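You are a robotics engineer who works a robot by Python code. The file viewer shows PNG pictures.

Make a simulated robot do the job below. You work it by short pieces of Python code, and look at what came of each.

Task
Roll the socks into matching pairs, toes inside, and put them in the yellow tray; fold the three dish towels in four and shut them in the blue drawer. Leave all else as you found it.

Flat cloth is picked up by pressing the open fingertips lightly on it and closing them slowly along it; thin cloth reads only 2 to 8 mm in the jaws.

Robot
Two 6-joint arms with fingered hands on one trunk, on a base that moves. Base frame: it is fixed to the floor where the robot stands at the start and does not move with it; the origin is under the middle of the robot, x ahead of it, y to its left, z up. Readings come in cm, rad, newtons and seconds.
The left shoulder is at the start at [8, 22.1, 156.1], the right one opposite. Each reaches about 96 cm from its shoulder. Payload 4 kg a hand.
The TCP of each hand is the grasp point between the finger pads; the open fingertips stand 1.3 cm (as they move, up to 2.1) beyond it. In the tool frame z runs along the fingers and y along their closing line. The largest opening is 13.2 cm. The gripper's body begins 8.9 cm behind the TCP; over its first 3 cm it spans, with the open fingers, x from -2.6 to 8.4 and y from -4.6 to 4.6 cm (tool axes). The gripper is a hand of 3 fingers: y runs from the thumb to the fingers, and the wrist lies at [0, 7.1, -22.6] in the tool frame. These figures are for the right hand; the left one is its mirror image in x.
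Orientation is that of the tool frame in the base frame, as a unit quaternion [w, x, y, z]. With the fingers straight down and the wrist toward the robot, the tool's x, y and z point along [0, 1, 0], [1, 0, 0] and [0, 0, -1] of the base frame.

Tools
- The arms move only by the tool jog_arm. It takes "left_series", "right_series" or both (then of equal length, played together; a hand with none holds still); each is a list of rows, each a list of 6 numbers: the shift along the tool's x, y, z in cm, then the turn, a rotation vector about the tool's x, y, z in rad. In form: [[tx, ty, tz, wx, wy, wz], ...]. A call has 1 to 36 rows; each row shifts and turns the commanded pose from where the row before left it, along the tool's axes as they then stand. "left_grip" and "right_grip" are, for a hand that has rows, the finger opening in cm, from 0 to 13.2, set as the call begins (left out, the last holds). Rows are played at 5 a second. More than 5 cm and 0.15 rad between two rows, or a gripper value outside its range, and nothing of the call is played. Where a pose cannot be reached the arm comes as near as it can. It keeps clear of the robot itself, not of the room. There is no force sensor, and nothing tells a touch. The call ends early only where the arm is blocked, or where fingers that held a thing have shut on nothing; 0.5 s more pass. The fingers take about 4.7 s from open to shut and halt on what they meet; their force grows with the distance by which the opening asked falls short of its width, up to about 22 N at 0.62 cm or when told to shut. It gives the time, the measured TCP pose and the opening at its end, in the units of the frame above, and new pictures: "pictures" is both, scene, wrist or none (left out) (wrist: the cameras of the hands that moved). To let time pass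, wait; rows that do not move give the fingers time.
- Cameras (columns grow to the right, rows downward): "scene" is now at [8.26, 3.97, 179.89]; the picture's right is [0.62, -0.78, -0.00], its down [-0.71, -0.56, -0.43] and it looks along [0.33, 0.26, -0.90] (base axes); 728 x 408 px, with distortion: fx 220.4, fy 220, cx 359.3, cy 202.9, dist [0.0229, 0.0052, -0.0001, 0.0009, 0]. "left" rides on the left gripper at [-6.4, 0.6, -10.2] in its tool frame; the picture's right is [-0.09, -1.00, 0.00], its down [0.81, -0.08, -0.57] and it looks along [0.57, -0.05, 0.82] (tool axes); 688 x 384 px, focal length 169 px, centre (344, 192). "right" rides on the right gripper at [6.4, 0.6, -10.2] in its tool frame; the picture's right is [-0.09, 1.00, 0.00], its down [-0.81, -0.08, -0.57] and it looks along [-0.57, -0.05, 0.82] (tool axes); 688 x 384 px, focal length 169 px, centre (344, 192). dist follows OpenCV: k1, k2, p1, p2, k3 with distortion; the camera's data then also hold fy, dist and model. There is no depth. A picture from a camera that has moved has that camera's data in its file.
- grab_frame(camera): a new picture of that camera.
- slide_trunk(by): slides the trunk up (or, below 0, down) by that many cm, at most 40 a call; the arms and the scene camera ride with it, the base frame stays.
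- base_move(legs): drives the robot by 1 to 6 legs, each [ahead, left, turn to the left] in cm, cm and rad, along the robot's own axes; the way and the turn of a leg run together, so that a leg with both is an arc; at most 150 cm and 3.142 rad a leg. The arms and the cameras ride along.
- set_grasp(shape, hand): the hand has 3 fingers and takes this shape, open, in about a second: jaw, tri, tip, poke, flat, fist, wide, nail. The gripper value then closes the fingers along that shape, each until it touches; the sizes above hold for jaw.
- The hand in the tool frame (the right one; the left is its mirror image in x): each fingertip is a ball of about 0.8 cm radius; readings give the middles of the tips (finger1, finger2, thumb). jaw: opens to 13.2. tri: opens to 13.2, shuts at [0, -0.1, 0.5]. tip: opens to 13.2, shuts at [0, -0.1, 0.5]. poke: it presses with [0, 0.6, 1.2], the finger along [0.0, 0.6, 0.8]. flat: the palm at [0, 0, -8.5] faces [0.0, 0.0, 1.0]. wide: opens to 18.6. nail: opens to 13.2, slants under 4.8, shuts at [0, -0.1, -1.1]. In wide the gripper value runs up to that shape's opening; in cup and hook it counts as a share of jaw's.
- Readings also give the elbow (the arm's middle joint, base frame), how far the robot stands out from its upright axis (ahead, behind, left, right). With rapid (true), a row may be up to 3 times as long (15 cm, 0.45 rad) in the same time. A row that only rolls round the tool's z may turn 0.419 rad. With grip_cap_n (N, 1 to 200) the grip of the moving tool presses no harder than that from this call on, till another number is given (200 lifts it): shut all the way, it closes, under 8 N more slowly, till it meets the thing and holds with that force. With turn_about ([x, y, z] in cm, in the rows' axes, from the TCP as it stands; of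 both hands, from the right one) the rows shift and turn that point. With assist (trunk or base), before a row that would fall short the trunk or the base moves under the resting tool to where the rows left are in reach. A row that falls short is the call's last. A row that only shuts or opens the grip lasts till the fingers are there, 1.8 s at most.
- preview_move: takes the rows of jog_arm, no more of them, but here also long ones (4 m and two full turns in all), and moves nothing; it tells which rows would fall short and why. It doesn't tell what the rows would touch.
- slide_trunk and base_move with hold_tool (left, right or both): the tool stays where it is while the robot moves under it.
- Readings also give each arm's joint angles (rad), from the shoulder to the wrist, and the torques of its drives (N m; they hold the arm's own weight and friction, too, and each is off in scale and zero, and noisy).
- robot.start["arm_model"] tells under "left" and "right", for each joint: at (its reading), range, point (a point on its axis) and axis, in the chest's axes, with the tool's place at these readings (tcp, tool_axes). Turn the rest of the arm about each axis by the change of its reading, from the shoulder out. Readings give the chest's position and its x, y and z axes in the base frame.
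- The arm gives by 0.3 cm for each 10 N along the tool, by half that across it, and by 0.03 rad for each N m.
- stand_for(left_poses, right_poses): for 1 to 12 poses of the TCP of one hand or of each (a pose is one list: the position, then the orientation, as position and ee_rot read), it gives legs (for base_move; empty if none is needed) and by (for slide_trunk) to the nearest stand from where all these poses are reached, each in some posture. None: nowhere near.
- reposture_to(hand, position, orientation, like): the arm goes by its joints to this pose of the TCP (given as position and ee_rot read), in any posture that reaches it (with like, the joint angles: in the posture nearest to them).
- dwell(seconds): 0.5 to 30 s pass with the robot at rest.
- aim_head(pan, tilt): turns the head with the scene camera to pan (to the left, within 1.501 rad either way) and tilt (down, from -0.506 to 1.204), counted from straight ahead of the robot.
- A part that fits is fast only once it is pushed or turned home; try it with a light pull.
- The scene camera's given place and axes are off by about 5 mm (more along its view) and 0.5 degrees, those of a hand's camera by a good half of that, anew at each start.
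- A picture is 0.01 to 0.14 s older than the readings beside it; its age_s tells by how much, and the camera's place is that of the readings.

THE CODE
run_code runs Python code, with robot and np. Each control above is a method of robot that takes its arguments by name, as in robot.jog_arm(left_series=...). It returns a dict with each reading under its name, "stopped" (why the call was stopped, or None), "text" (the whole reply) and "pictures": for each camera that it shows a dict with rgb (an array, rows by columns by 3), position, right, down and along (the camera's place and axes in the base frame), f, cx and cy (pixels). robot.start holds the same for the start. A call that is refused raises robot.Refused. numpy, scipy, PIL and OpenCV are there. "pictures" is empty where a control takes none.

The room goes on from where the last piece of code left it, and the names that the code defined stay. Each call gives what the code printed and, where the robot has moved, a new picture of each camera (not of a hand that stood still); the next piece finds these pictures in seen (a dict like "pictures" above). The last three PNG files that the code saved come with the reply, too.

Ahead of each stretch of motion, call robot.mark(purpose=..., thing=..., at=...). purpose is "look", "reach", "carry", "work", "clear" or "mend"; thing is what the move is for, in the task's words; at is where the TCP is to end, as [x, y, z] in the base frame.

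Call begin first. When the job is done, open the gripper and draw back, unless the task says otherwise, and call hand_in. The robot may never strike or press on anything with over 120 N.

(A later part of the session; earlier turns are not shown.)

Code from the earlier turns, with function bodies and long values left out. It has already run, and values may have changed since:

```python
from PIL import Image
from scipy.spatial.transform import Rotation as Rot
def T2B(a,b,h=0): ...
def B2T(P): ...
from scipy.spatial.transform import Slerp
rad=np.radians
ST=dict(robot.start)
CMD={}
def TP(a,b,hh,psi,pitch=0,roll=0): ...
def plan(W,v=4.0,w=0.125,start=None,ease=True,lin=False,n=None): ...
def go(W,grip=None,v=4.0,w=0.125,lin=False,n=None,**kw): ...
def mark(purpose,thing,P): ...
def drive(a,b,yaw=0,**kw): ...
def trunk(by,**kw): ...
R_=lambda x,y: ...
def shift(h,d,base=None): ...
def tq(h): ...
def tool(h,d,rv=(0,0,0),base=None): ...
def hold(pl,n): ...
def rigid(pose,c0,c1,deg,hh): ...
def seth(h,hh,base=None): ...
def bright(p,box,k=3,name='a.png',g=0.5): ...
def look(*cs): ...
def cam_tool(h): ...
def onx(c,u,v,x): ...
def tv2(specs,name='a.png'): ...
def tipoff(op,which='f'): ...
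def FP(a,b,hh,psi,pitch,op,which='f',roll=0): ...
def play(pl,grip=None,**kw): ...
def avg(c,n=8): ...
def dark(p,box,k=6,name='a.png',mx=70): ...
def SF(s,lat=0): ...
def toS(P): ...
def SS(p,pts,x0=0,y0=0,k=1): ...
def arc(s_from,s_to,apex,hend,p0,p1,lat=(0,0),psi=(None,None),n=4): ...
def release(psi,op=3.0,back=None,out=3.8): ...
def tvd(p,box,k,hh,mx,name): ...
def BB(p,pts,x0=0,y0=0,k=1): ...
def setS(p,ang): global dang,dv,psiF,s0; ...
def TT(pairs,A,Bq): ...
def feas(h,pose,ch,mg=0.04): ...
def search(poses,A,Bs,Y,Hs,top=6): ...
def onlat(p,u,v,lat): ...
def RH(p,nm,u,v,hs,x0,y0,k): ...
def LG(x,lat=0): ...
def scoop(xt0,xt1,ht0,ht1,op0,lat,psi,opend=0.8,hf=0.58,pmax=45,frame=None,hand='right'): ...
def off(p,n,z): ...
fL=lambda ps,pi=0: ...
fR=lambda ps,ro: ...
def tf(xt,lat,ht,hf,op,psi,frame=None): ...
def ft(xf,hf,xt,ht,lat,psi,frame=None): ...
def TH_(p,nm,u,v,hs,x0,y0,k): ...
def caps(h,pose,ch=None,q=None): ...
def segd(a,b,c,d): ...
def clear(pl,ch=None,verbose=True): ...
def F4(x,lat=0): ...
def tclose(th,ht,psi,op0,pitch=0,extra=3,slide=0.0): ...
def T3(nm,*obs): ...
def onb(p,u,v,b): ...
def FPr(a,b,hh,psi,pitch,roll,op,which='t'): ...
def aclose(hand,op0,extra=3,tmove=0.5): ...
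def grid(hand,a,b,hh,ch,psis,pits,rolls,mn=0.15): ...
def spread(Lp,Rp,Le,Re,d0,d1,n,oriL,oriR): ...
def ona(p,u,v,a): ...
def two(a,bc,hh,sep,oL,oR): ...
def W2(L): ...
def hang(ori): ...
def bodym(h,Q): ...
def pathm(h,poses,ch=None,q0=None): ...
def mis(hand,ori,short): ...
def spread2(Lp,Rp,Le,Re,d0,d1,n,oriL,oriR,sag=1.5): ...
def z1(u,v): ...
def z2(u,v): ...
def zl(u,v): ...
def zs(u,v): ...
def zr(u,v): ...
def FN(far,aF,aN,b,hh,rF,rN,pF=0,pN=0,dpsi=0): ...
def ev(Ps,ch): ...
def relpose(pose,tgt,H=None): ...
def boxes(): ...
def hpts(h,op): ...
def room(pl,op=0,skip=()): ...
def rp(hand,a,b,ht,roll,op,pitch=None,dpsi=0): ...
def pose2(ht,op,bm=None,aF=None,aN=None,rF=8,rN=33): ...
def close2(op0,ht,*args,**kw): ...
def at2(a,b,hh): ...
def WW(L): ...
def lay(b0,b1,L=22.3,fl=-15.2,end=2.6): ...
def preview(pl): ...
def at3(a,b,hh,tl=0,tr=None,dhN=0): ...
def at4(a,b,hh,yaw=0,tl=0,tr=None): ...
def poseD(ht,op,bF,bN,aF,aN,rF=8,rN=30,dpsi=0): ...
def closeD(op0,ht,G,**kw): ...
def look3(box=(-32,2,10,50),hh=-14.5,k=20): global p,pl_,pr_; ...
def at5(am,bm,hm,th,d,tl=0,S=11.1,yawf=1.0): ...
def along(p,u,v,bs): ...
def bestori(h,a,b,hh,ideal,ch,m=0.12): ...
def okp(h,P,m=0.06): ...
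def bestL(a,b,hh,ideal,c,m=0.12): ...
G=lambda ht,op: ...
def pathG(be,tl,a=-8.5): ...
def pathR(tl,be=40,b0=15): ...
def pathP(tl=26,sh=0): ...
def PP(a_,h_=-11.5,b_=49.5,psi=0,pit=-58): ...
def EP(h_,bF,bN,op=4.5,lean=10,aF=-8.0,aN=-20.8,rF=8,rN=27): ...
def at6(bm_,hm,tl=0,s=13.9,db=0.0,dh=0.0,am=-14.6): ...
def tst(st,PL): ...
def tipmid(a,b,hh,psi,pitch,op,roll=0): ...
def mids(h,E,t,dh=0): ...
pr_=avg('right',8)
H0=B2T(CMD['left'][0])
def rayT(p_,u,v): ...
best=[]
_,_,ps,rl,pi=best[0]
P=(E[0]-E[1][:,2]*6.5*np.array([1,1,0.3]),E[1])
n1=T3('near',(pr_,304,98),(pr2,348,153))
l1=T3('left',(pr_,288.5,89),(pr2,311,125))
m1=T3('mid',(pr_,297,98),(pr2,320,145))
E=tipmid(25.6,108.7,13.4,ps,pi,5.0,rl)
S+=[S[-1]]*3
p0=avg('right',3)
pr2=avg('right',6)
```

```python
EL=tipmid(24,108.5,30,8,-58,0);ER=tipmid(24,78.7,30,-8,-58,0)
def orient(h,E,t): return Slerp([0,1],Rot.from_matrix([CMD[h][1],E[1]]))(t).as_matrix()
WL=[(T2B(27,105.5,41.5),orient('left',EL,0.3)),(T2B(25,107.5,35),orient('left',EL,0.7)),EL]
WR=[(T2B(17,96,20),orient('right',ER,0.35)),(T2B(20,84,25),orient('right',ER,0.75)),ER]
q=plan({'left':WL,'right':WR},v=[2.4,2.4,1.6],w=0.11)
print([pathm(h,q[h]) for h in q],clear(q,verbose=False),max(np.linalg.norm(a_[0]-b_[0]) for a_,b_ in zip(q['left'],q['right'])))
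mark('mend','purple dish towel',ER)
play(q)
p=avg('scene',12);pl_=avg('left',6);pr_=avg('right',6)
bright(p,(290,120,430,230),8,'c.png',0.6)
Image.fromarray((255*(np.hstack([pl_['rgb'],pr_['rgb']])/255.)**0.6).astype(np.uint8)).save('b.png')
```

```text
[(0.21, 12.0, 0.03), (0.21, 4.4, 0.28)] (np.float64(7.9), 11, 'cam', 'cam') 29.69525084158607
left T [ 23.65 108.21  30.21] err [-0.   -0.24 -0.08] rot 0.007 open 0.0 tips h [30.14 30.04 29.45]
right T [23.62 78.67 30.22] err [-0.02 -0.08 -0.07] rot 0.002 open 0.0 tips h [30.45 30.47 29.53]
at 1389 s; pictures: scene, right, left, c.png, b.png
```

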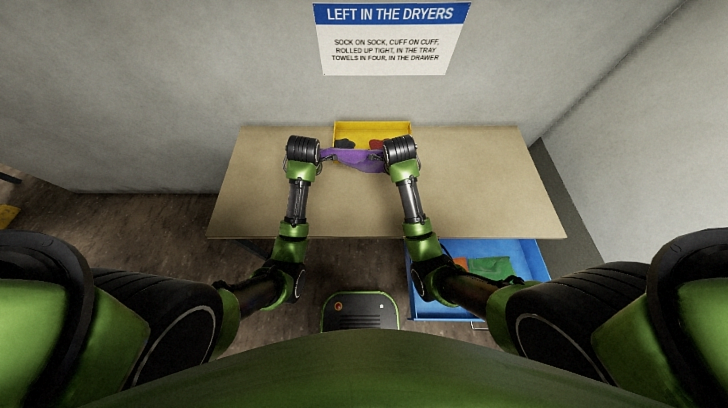

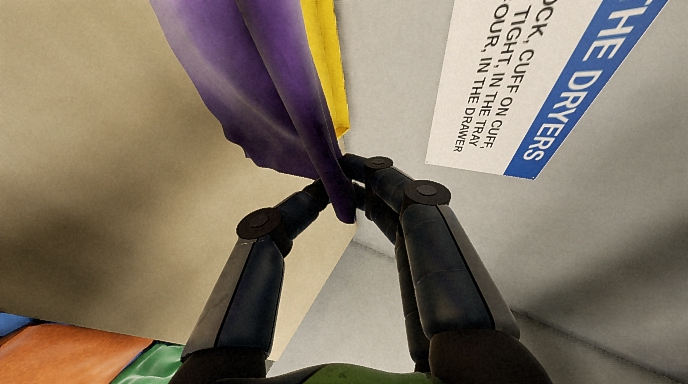

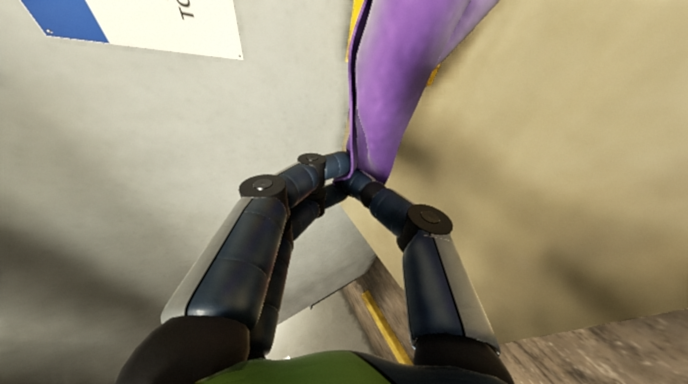

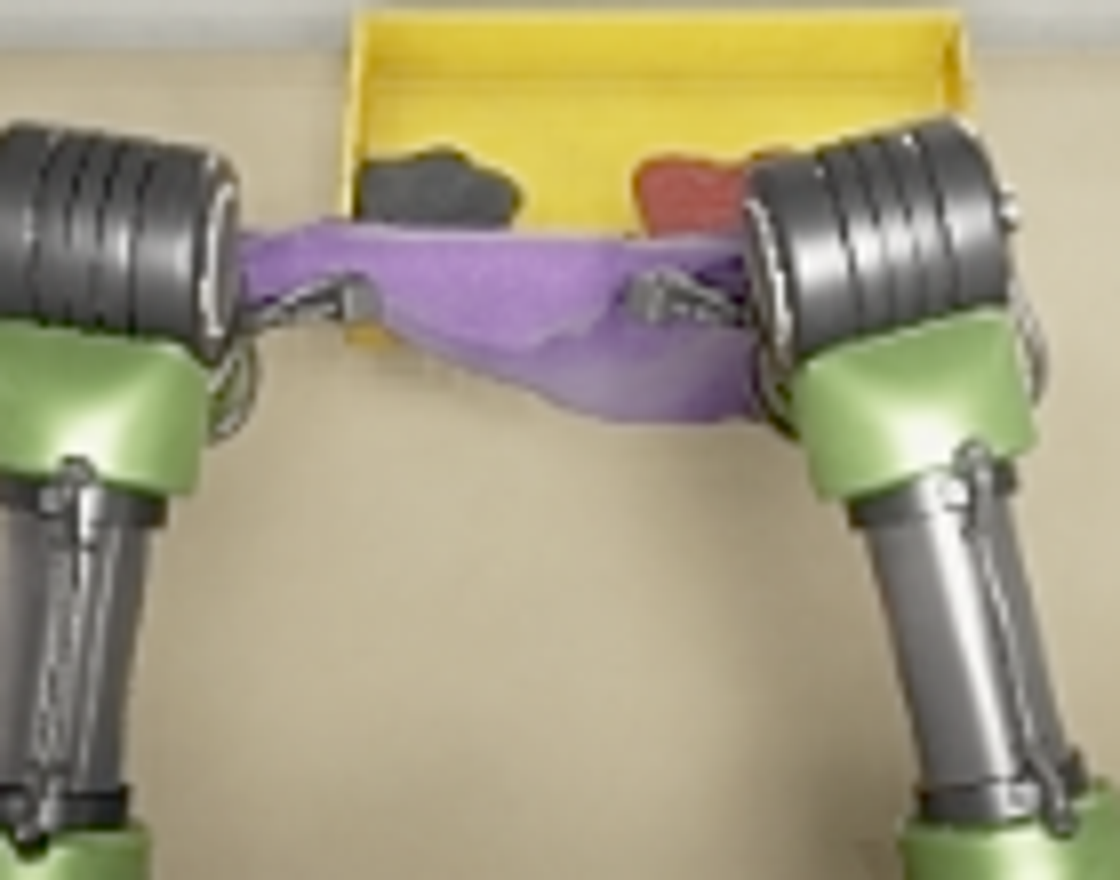

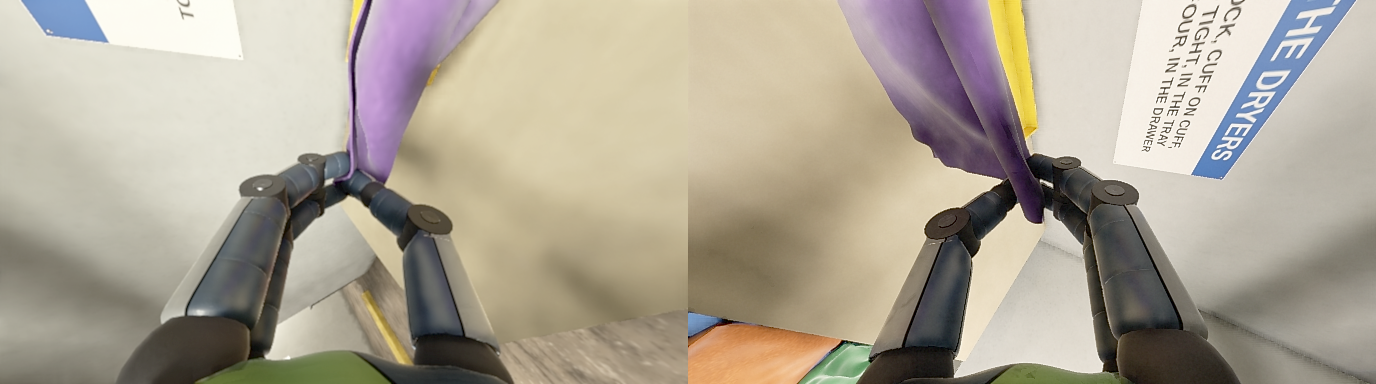

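```python
best=[]
for psL,rlL in ((45,-70),(55,-65),(35,-65)):
  for psR,piR,rlR in ((-10,-75,0),(-25,-80,-20),(-10,-75,-35)):
    EL=tipmid(24,101,16,psL,-5,0,rlL);ER=tipmid(24,90,43.5,psR,piR,0,rlR)
    WL=[(T2B(23.5,107,24),orient('left',EL,0.6)),EL];WR=[(T2B(23.7,81.5,37),orient('right',ER,0.6)),ER]
    q=plan({'left':WL,'right':WR},v=2.2,w=0.12)
    best.append((min(pathm(h,q[h])[0] for h in q),max(pathm(h,q[h])[2] for h in q),clear(q,verbose=False)[0],round(max(np.linalg.norm(a_[0]-b_[0]) for a_,b_ in zip(q['left'],q['right'])),1),psL,rlL,psR,piR,rlR,q))
best.sort(key=lambda r:-min(r[0],0.2)+r[1]*0.2-min(r[2],2)*0.05);print([b_[:-1] for b_ in best[:4]])
q=best[0][-1];mark('mend','purple dish towel',q['left'][-1]);play(q)
p=avg('scene',12);pl_=avg('left',6);pr_=avg('right',6)
bright(p,(290,100,430,230),7,'c.png',0.6)
Image.fromarray((255*(np.hstack([pl_['rgb'],pr_['rgb']])/255.)**0.55).astype(np.uint8)).save('b.png')
```

```text
[(0.2, 0.12, np.float64(10.3), np.float64(29.7), 55, -65, -10, -75, 0), (0.2, 0.15, np.float64(10.4), np.float64(29.7), 45, -70, -10, -75, 0), (0.18, 0.16, np.float64(10.4), np.float64(29.7), 35, -65, -10, -75, 0), (0.07, 0.12, np.float64(9.8), np.float64(29.7), 55, -65, -25, -80, -20)]
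left T [ 23.7  101.17  16.33] err [ 0.02 -0.11  0.13] rot 0.006 open 0.0 tips h [17.12 15.03 16.09]
right T [23.58 90.04 43.53] err [ 0.02 -0.04 -0.14] rot 0.003 open 0.0 tips h [43.97 43.97 42.91]
at 1395 s; pictures: scene, right, left, c.png, b.png
```

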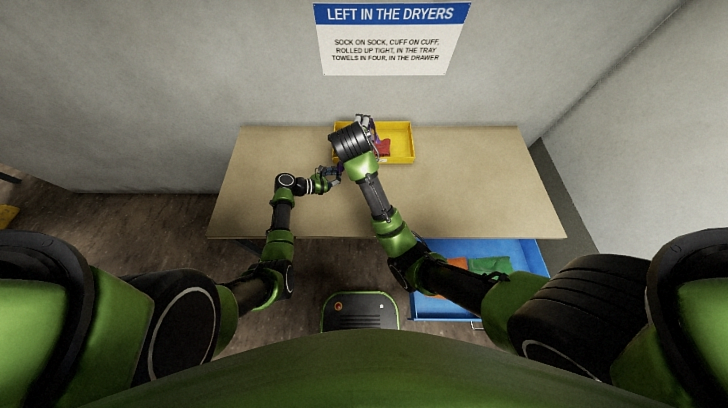

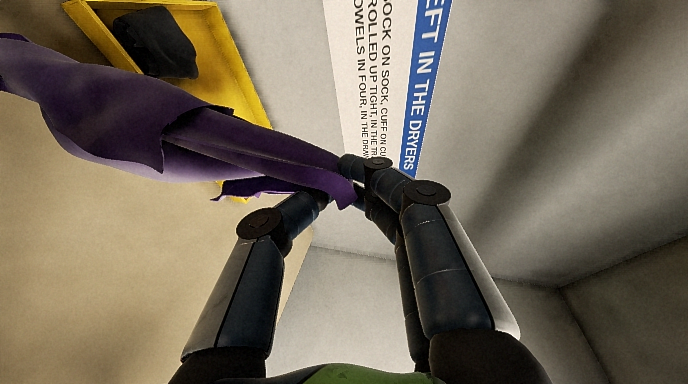

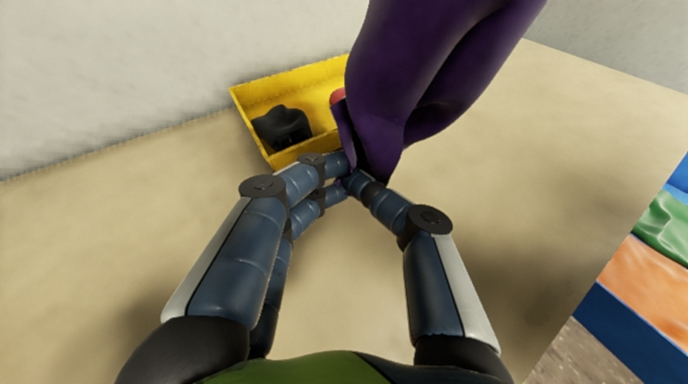

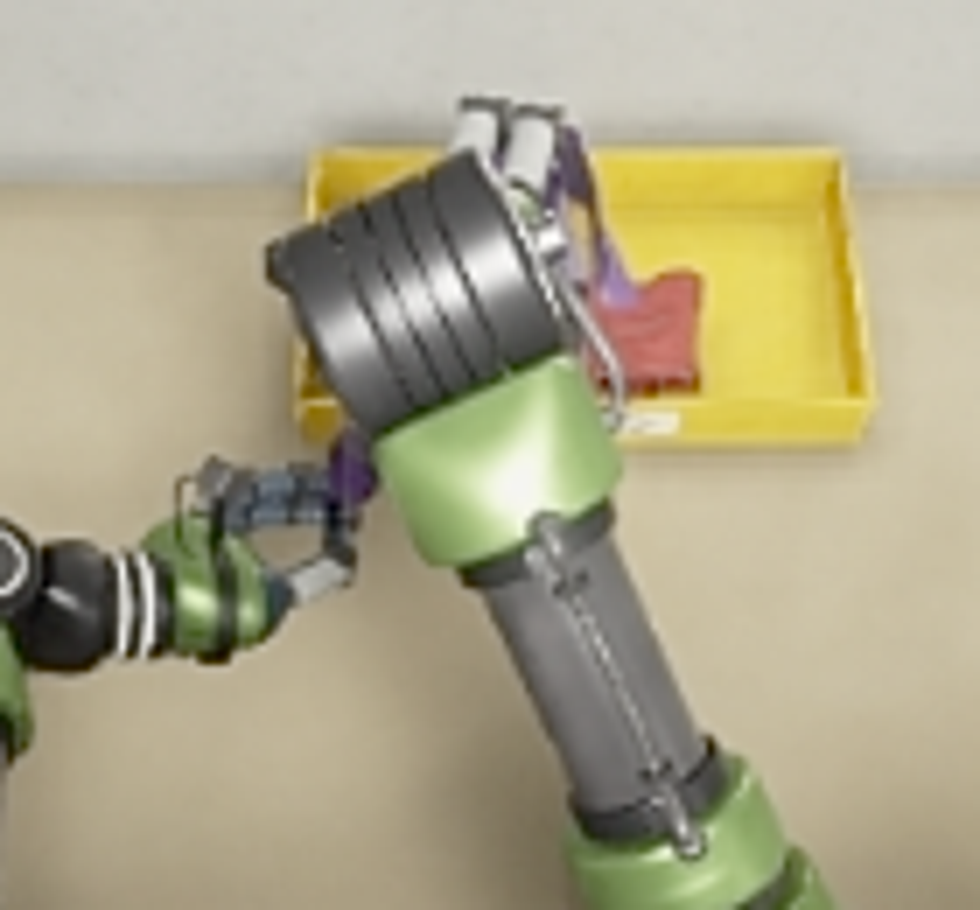

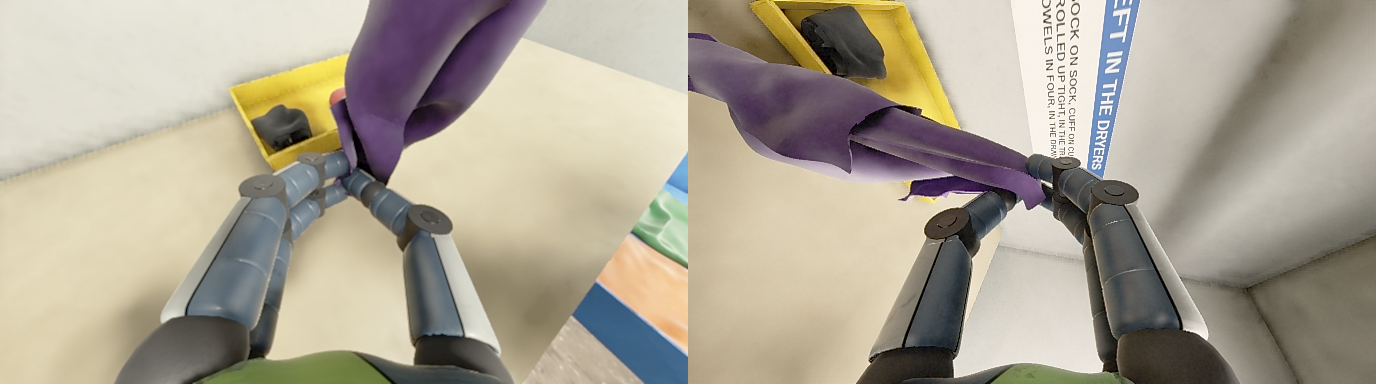

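```python
mark('mend','purple dish towel',TP(14,103,29,50,-5,-70))
play(hold({'left':[CMD['left']]},5),grip={'left':4})
WL=[TP(19.5,106.5,17.5,55,-5,-66),TP(14,103.5,27,48,-5,-72)]
q=plan({'left':WL},v=[1.6,2.6]);print(pathm('left',q['left']),clear({'left':q['left'],'right':[CMD['right']]*len(q['left'])},verbose=False))
play(q)
p=avg('scene',8);pl_=avg('left',6);pr_=avg('right',6)
bright(pl_,(200,0,520,260),4,'a.png',0.45);bright(pr_,(0,0,380,260),3,'b.png',0.45)
print(np.round(B2T(np.array(pl_['position'])),1),np.round(B2T(np.array(pr_['position'])),1))
```

```text
left T [ 23.7  101.23  16.13] err [ 0.03 -0.05 -0.07] rot 0.004 open 4.08 tips h [17.26 15.05 15.64]
(0.26, 3.9, 0.1) (np.float64(11.9), 9, 'cam', 'cam')
left T [ 14.03 103.43  26.9 ] err [ 0.02 -0.07 -0.1 ] rot 0.002 open 4.08 tips h [28.13 25.82 26.46]
[  8.2 108.3  36.2] [15.2 98.  46.9]
at 1401 s; pictures: scene, left, a.png, b.png
```

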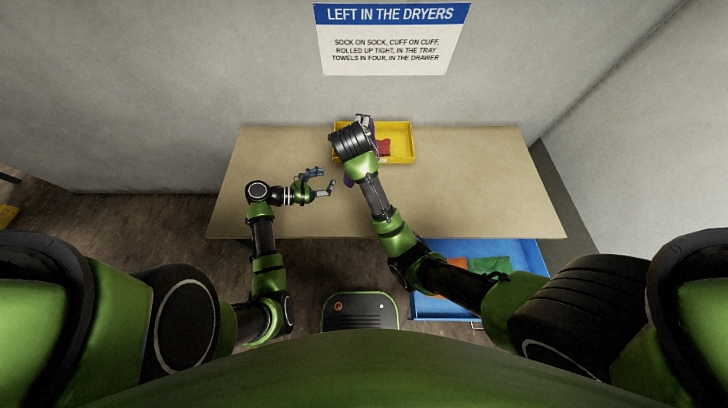

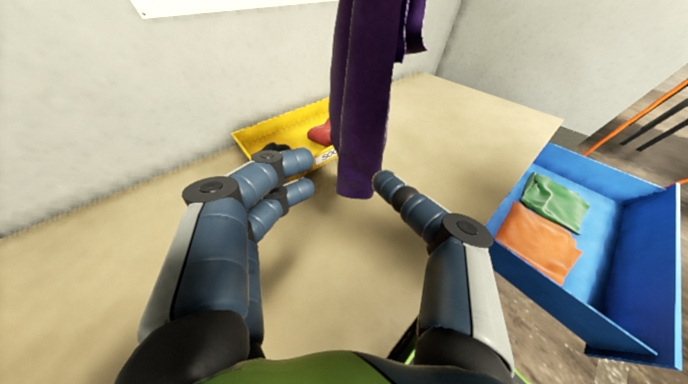

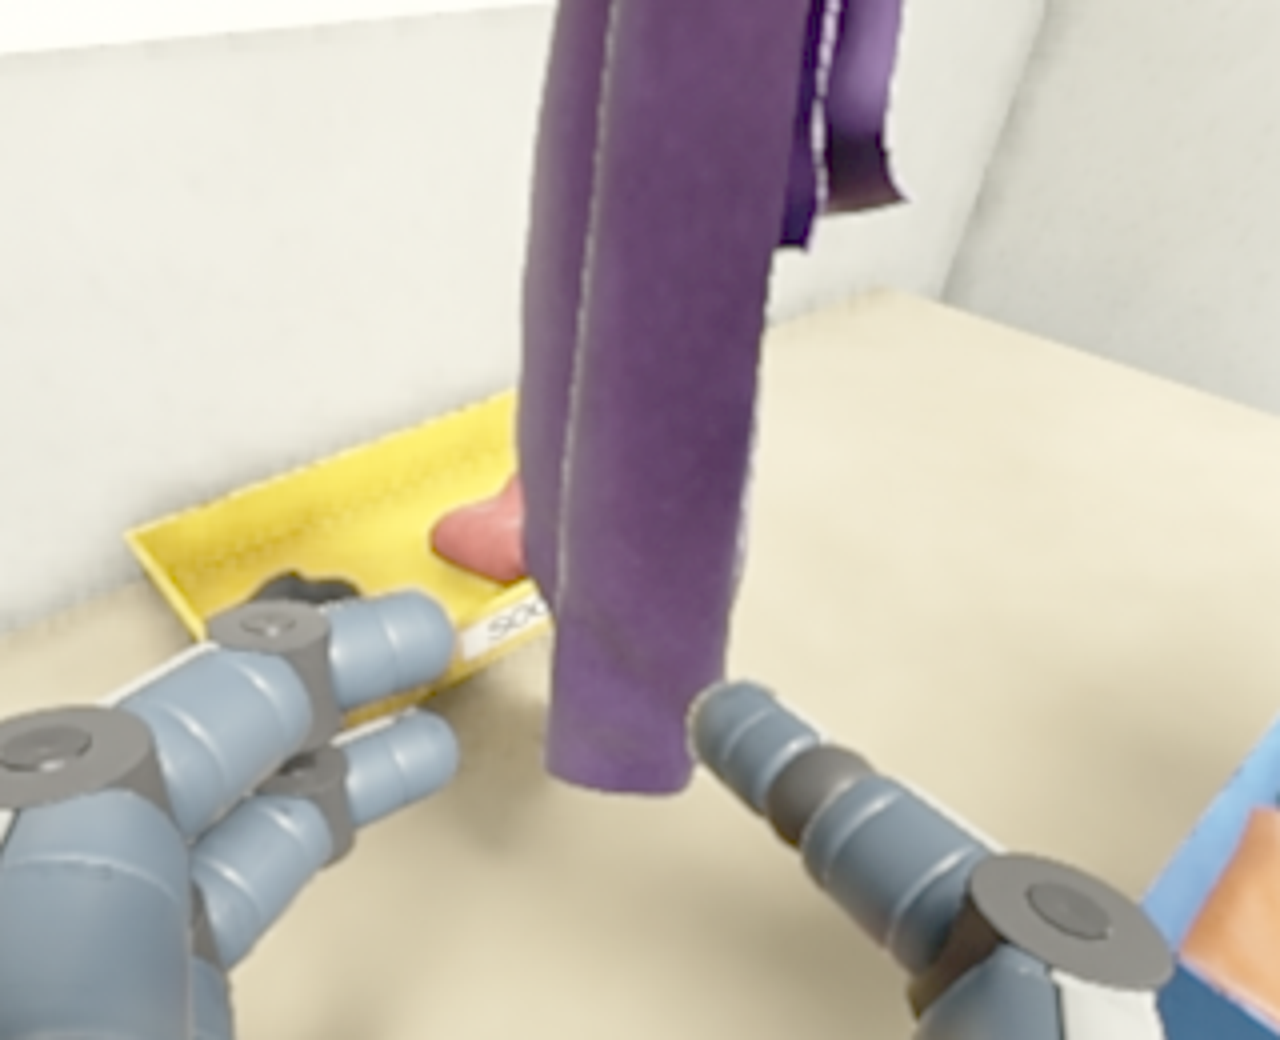

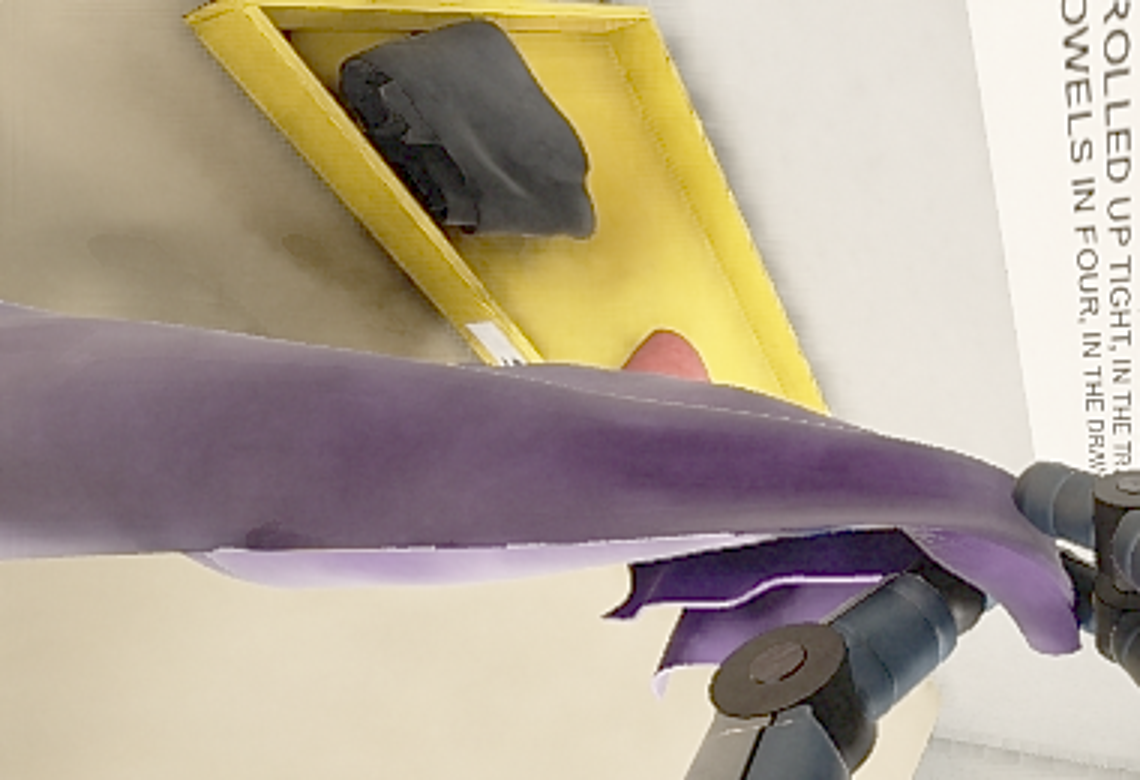

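```python
p=avg('scene',12)
bright(p,(330,160,375,200),16,'a.png',0.5)
H0=B2T(CMD['right'][0])
o,d=rayT(pl_,357,198);print([(np.round(o+d*t,1).tolist(),round(float(np.linalg.norm(o+d*t-H0)),1)) for t in (26,29,32,35,38)])
T3('bottom',(pl_,357,198),(p,349,187))
a1=T3('cA',(pl_,401,62),(pr_,202,205));a2=T3('cB',(pl_,427,50),(pr_,219,231));print(np.linalg.norm(a1-H0),np.linalg.norm(a2-H0))
```

```text
[([18.1, 97.2, 14.9], 30.2), ([19.3, 95.9, 12.4], 32.1), ([20.4, 94.6, 9.9], 34.2), ([21.6, 93.4, 7.5], 36.4), ([22.7, 92.1, 5.0], 38.7)]
bottom [19.4 95.5 11.3] [0.35 0.35]
cA [22.  87.7 29.4] [0.11 0.11]
cB [20.9 84.9 30.3] [0.02 0.02]
14.526411423739084 14.549138806682231
at 1401 s; pictures: a.png
```

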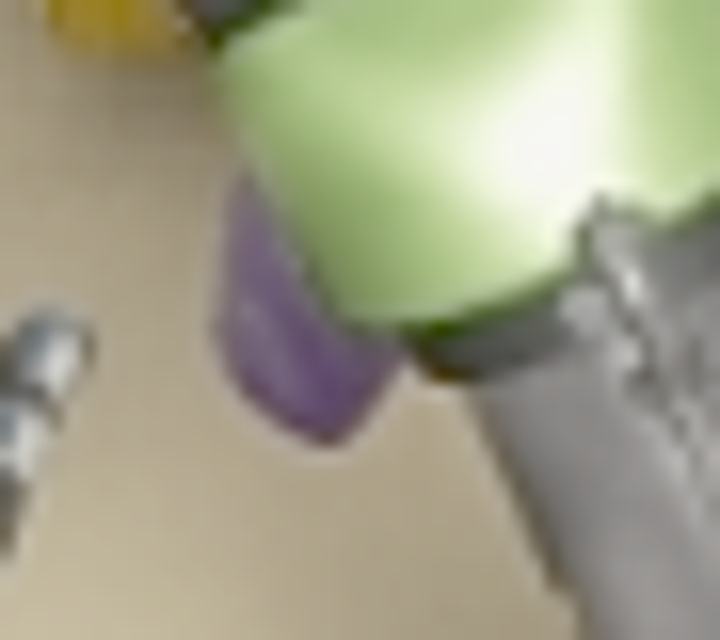

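```python
psL,rlL=42,-66
E=tipmid(20.5,94.1,12.9,psL,0,6.2,rlL);P=(E[0]-E[1][:,2]*6.5*np.array([1,1,0.4]),E[1])
q=plan({'left':[P]},v=2.4);print(pathm('left',q['left']))
mark('mend','purple dish towel',E)
play(q,grip={'left':6.2})
pl2=avg('left',6);bright(pl2,(200,0,520,260),4,'a.png',0.42)
print(np.round(B2T(np.array(pl2['position'])),1))
```

```text
(0.27, 4.3, 0.1)
left T [16.2  98.77 14.07] err [-0.09 -0.09 -0.08] rot 0.002 open 6.16 tips h [15.05 12.81 13.89]
[ 12.1 104.   24. ]
at 1403 s; pictures: scene, left, a.png
```

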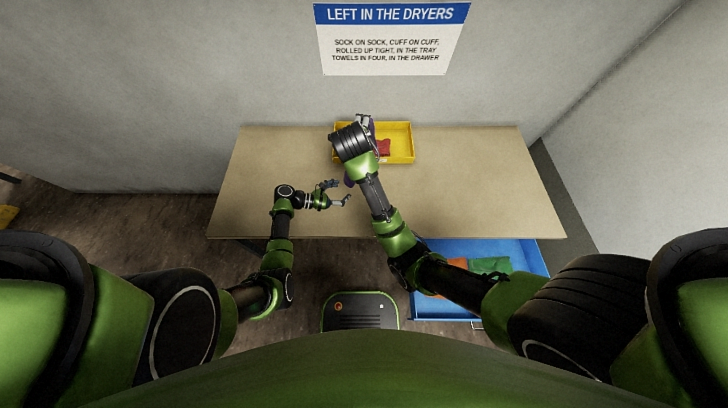

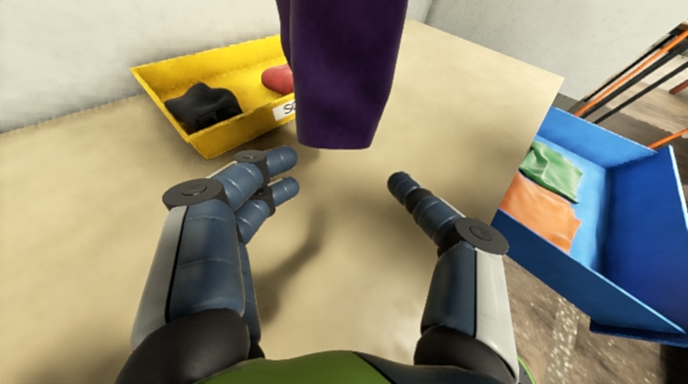

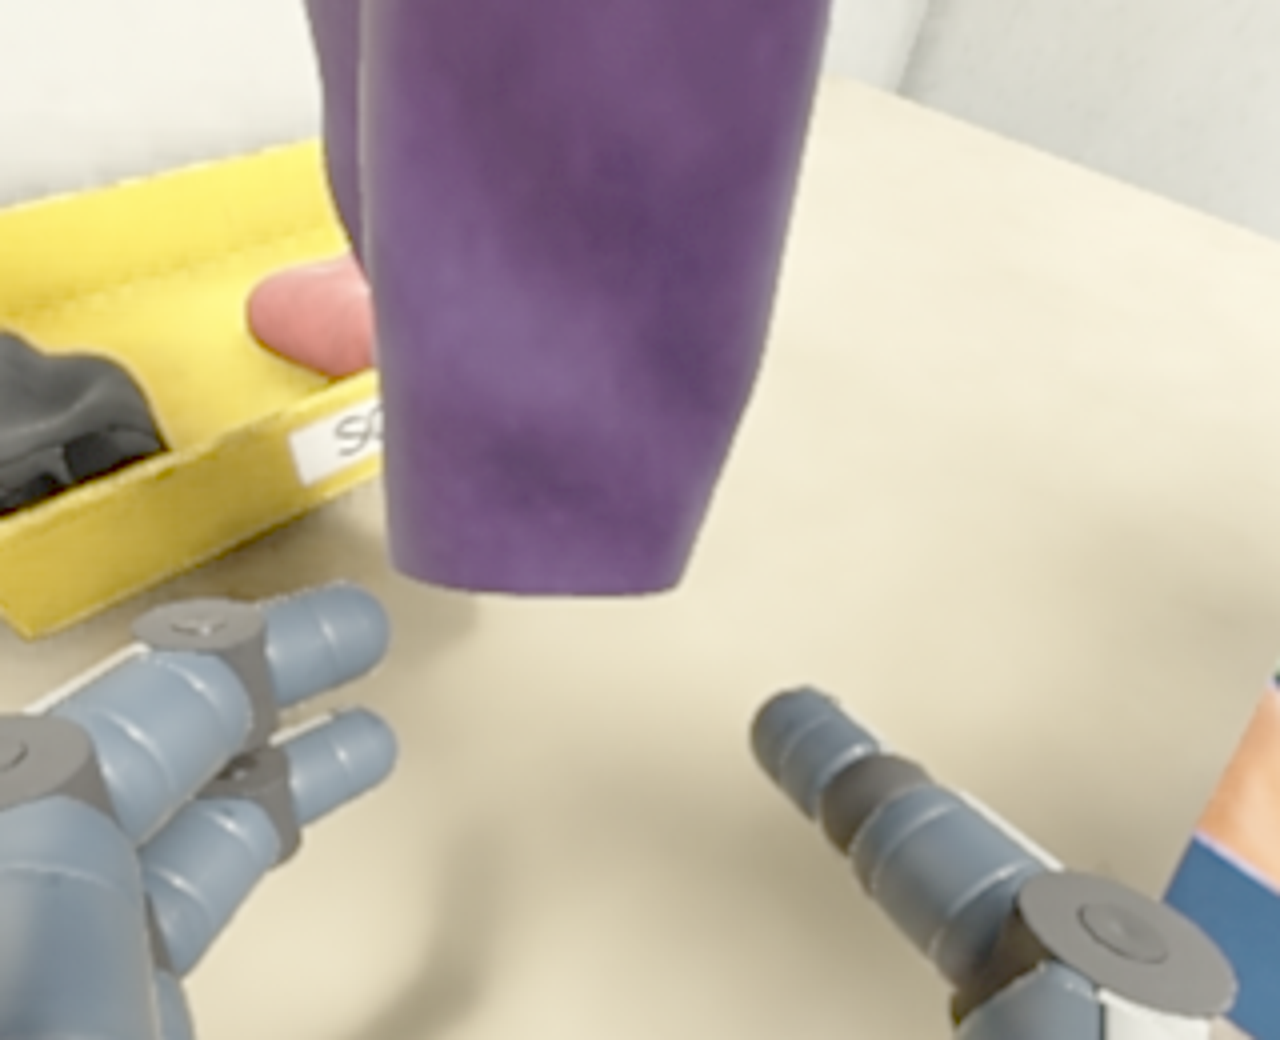

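```python
e1=T3('L',(pl_,337,193),(pl2,298,142));e2=T3('R',(pl_,372,197),(pl2,370,147));print(np.linalg.norm(e1-e2))
c=(e1+e2)/2;u=(e1-e2)[:2]/np.linalg.norm((e1-e2)[:2]);psb=np.degrees(np.arctan2(u[1],u[0]));print(c,psb)
psL=float(np.clip(psb,25,60));fw=np.array([np.sin(rad(psL)),-np.cos(rad(psL))])
X=c[:2]+fw*1.3;op=min(9,np.linalg.norm(e1-e2)+1.6);hh=c[2]+1.6
E=tipmid(X[0],X[1],hh,psL,0,op,rlL);P=(E[0]-E[1][:,2]*3.5*np.array([1,1,0.4]),E[1])
go({'left':[P,E]},v=[0.8,1.1],grip={'left':float(op)})
p0=avg('left',3);bright(p0,(200,20,500,260),3,'b.png',0.42)
N=int(np.ceil(op/0.56));S=[tipmid(X[0],X[1],hh,psL,0,max(0,op-0.56*k),rlL) for k in range(1,N+1)];S+=[S[-1]]*3
play({'left':S},grip={'left':0},grip_cap_n=14);print(ST['left_fingertips'])
go({'left':[shift('left',[-2,5,2.5])]},v=1.4)
pl3=avg('left',5);bright(pl3,(180,0,520,280),3,'a.png',0.42)
print(np.linalg.norm(B2T(CMD['left'][0])-H0),np.linalg.norm(np.r_[X,hh]-H0))
```

```text
L [21.  98.8 14.6] [0. 0.]
R [16.7 95.5 15.1] [0.01 0.01]
5.489385118539177
[18.85 97.17 14.88] 37.686623874752236
left T [19.44 96.42 16.62] err [ 0.01 -0.1  -0.05] rot 0.002 open 6.97 tips h [17.53 15.28 16.45]
left T [19.4  96.4  16.57] err [-0.04 -0.12 -0.1 ] rot 0.002 open 0.0 tips h [17.36 15.23 16.4 ]
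[[-1.2, 0.55, 0.75], [1.19, 0.62, 0.63], [-0.02, -0.76, 0.47]]
left T [ 17.4  101.35  19.07] err [-0.03 -0.16 -0.1 ] rot 0.002 open 0.0 tips h [19.92 17.73 18.9 ]
27.727241318306575 28.134308239178175
at 1414 s; pictures: scene, left, b.png, a.png
```

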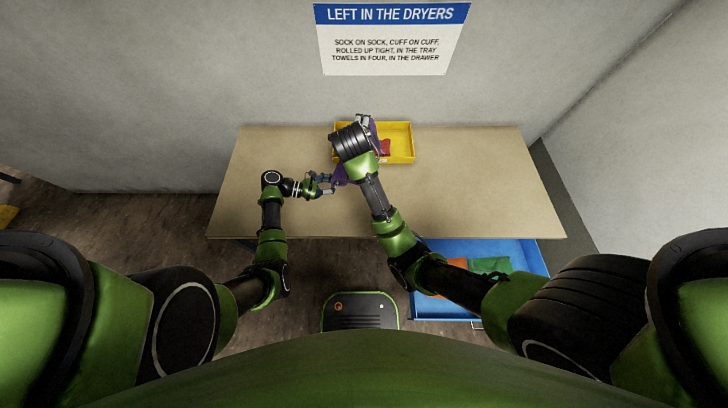

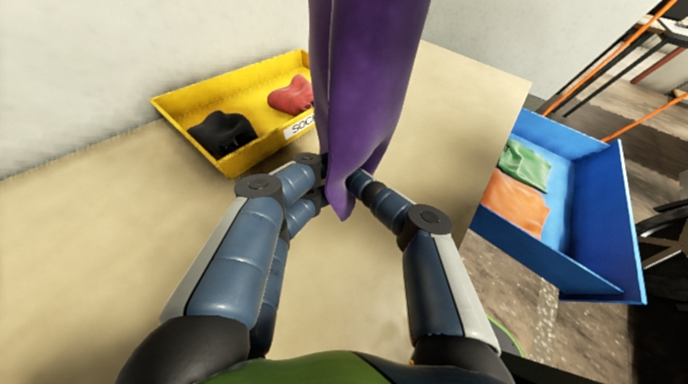

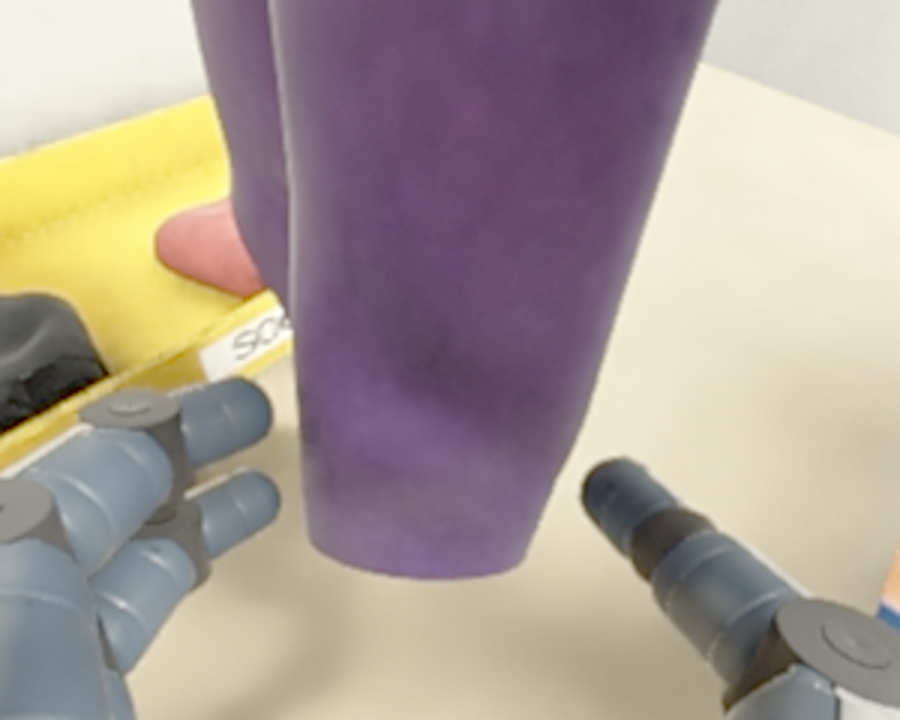

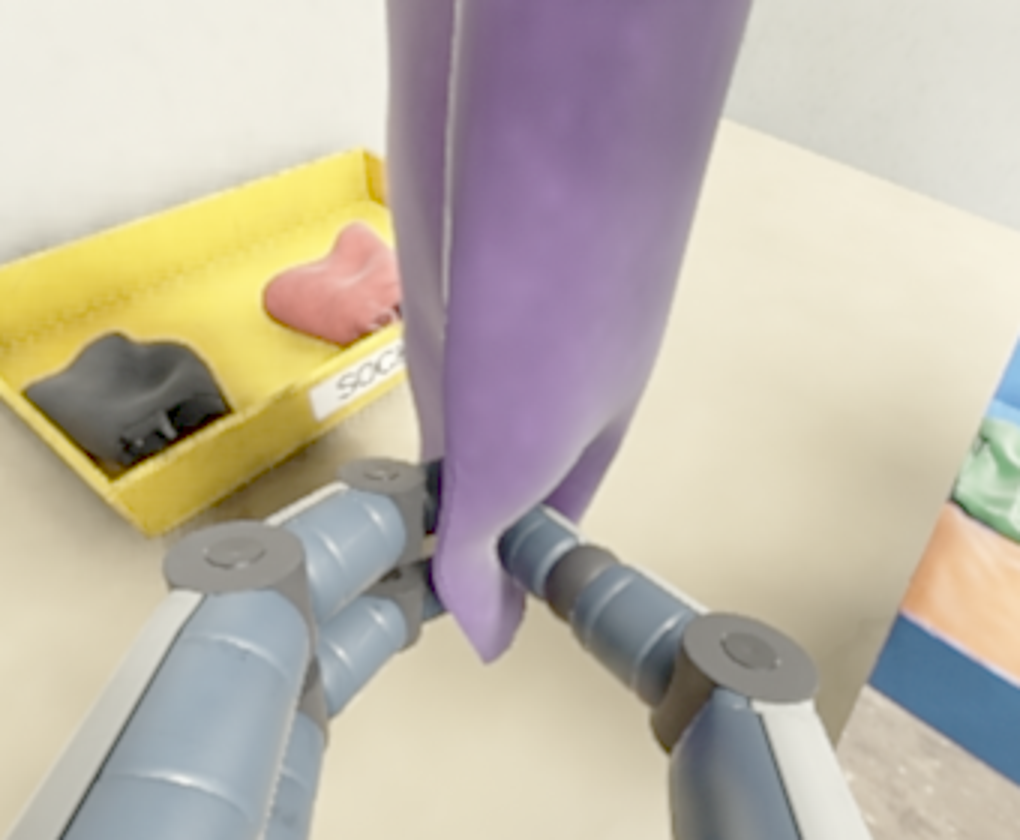

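```python
EL=tipmid(26,107.3,28,6,-52,0);ER=tipmid(26,78.7,28,-6,-52,0)
WL=[(T2B(21,106,22.5),orient('left',EL,0.45)),EL]
WR=[(T2B(24.5,83.5,37),orient('right',ER,0.5)),ER]
q=plan({'left':WL,'right':WR},v=[2.0,1.6],w=0.1)
print([pathm(h,q[h]) for h in q],clear(q,verbose=False),max(np.linalg.norm(a_[0]-b_[0]) for a_,b_ in zip(q['left'],q['right'])))
mark('mend','purple dish towel',ER)
play(q)
p=avg('scene',12);pl_=avg('left',6);pr_=avg('right',6)
bright(p,(290,120,430,230),8,'c.png',0.6)
Image.fromarray((255*(np.hstack([pl_['rgb'],pr_['rgb']])/255.)**0.6).astype(np.uint8)).save('b.png')
```

```text
[(0.16, 11.9, 0.1), (0.15, 15.0, 0.04)] (np.float64(9.5), 14, 'cam', 'cam') 28.528184339333645
left T [ 25.7  107.04  28.31] err [ 0.01 -0.22 -0.02] rot 0.006 open 0.0 tips h [28.39 28.35 27.42]
right T [25.76 78.67 28.2 ] err [ 0.1  -0.07 -0.13] rot 0.006 open 0.0 tips h [28.38 28.37 27.5 ]
at 1420 s; pictures: scene, right, left, c.png, b.png
```

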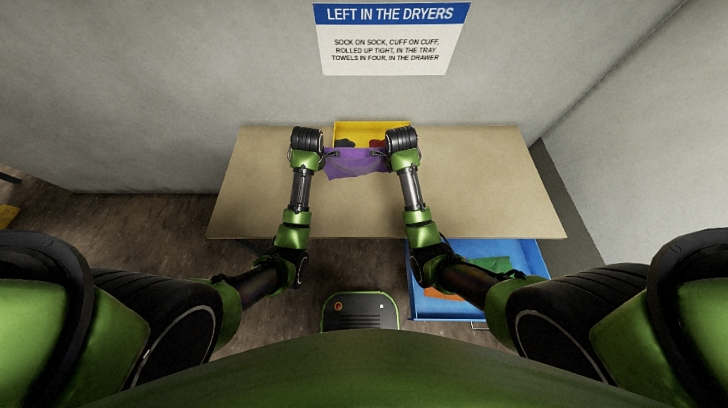

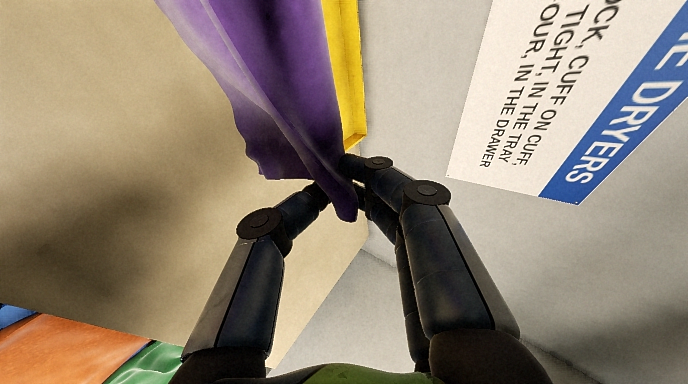

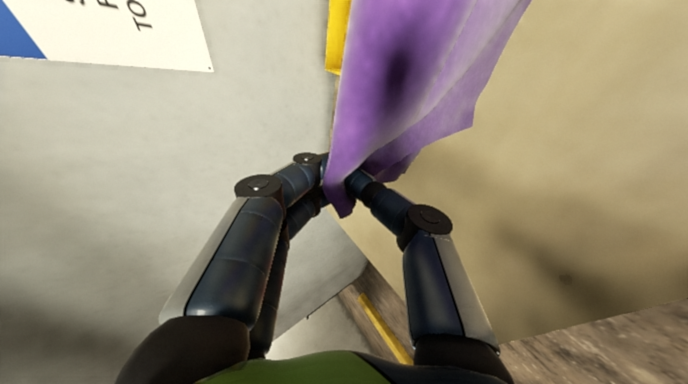

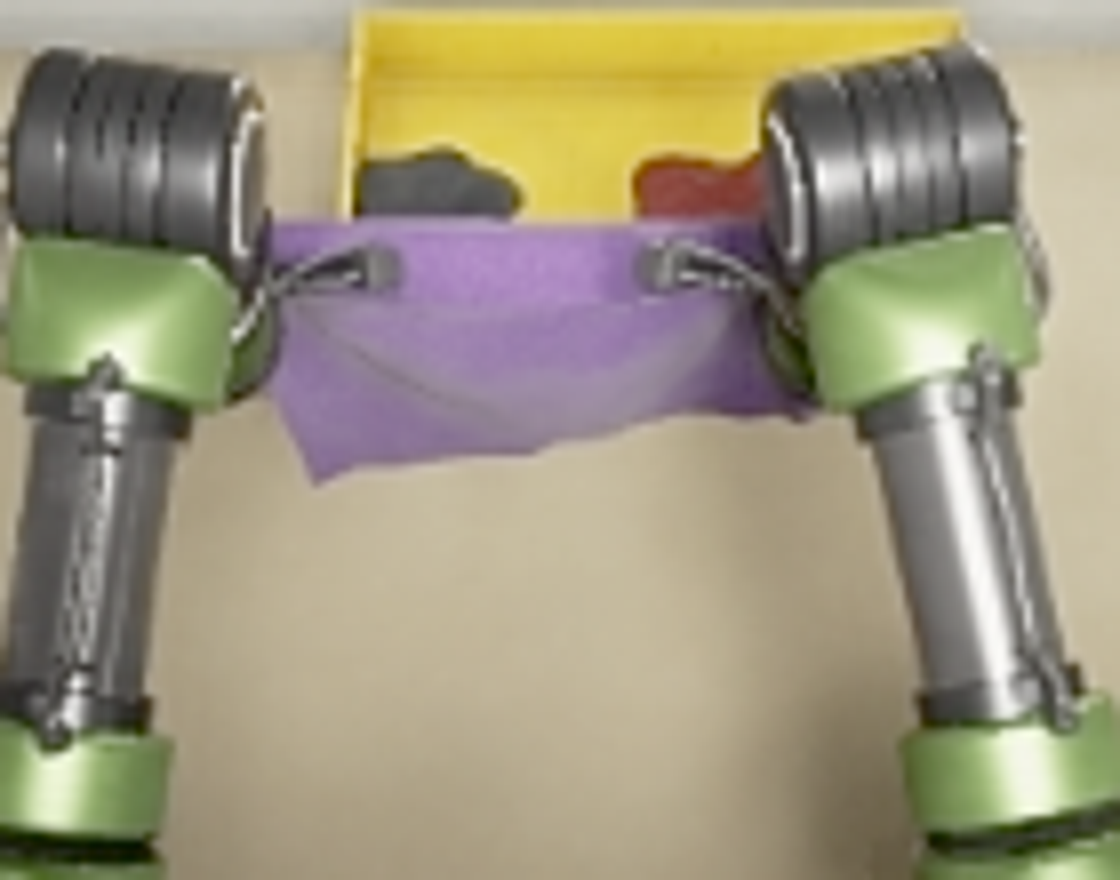

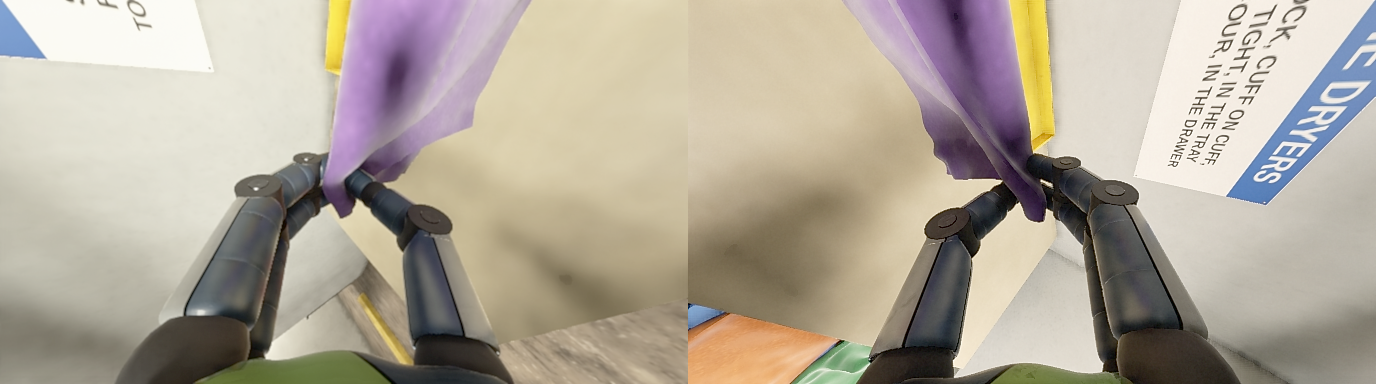

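```python
c1=T3('nearL',(p,329.7,180.7),(pl_,472,126));print(np.linalg.norm(c1-B2T(CMD['left'][0])))
bright(pl_,(310,60,520,230),5,'a.png',0.6);bright(pr_,(200,90,380,230),6,'b.png',0.55)
for uv in ((246,155),(260,175),(266,179)):
    c2=T3('nearR',(p,391,172.5),(pr_,*uv));print(np.linalg.norm(c2-B2T(CMD['right'][0])))
```

```text
nearL [ 26.6 105.3   4.7] [0.04 0.04]
23.736207414772203
nearR [26.5 77.  11.2] [0.51 0.51]
17.23336406175272
nearR [24.7 76.7 15.2] [0.71 0.71]
13.352300750577166
nearR [24.4 76.7 16.1] [1.07 1.07]
12.41987767444703
at 1420 s; pictures: a.png, b.png
```

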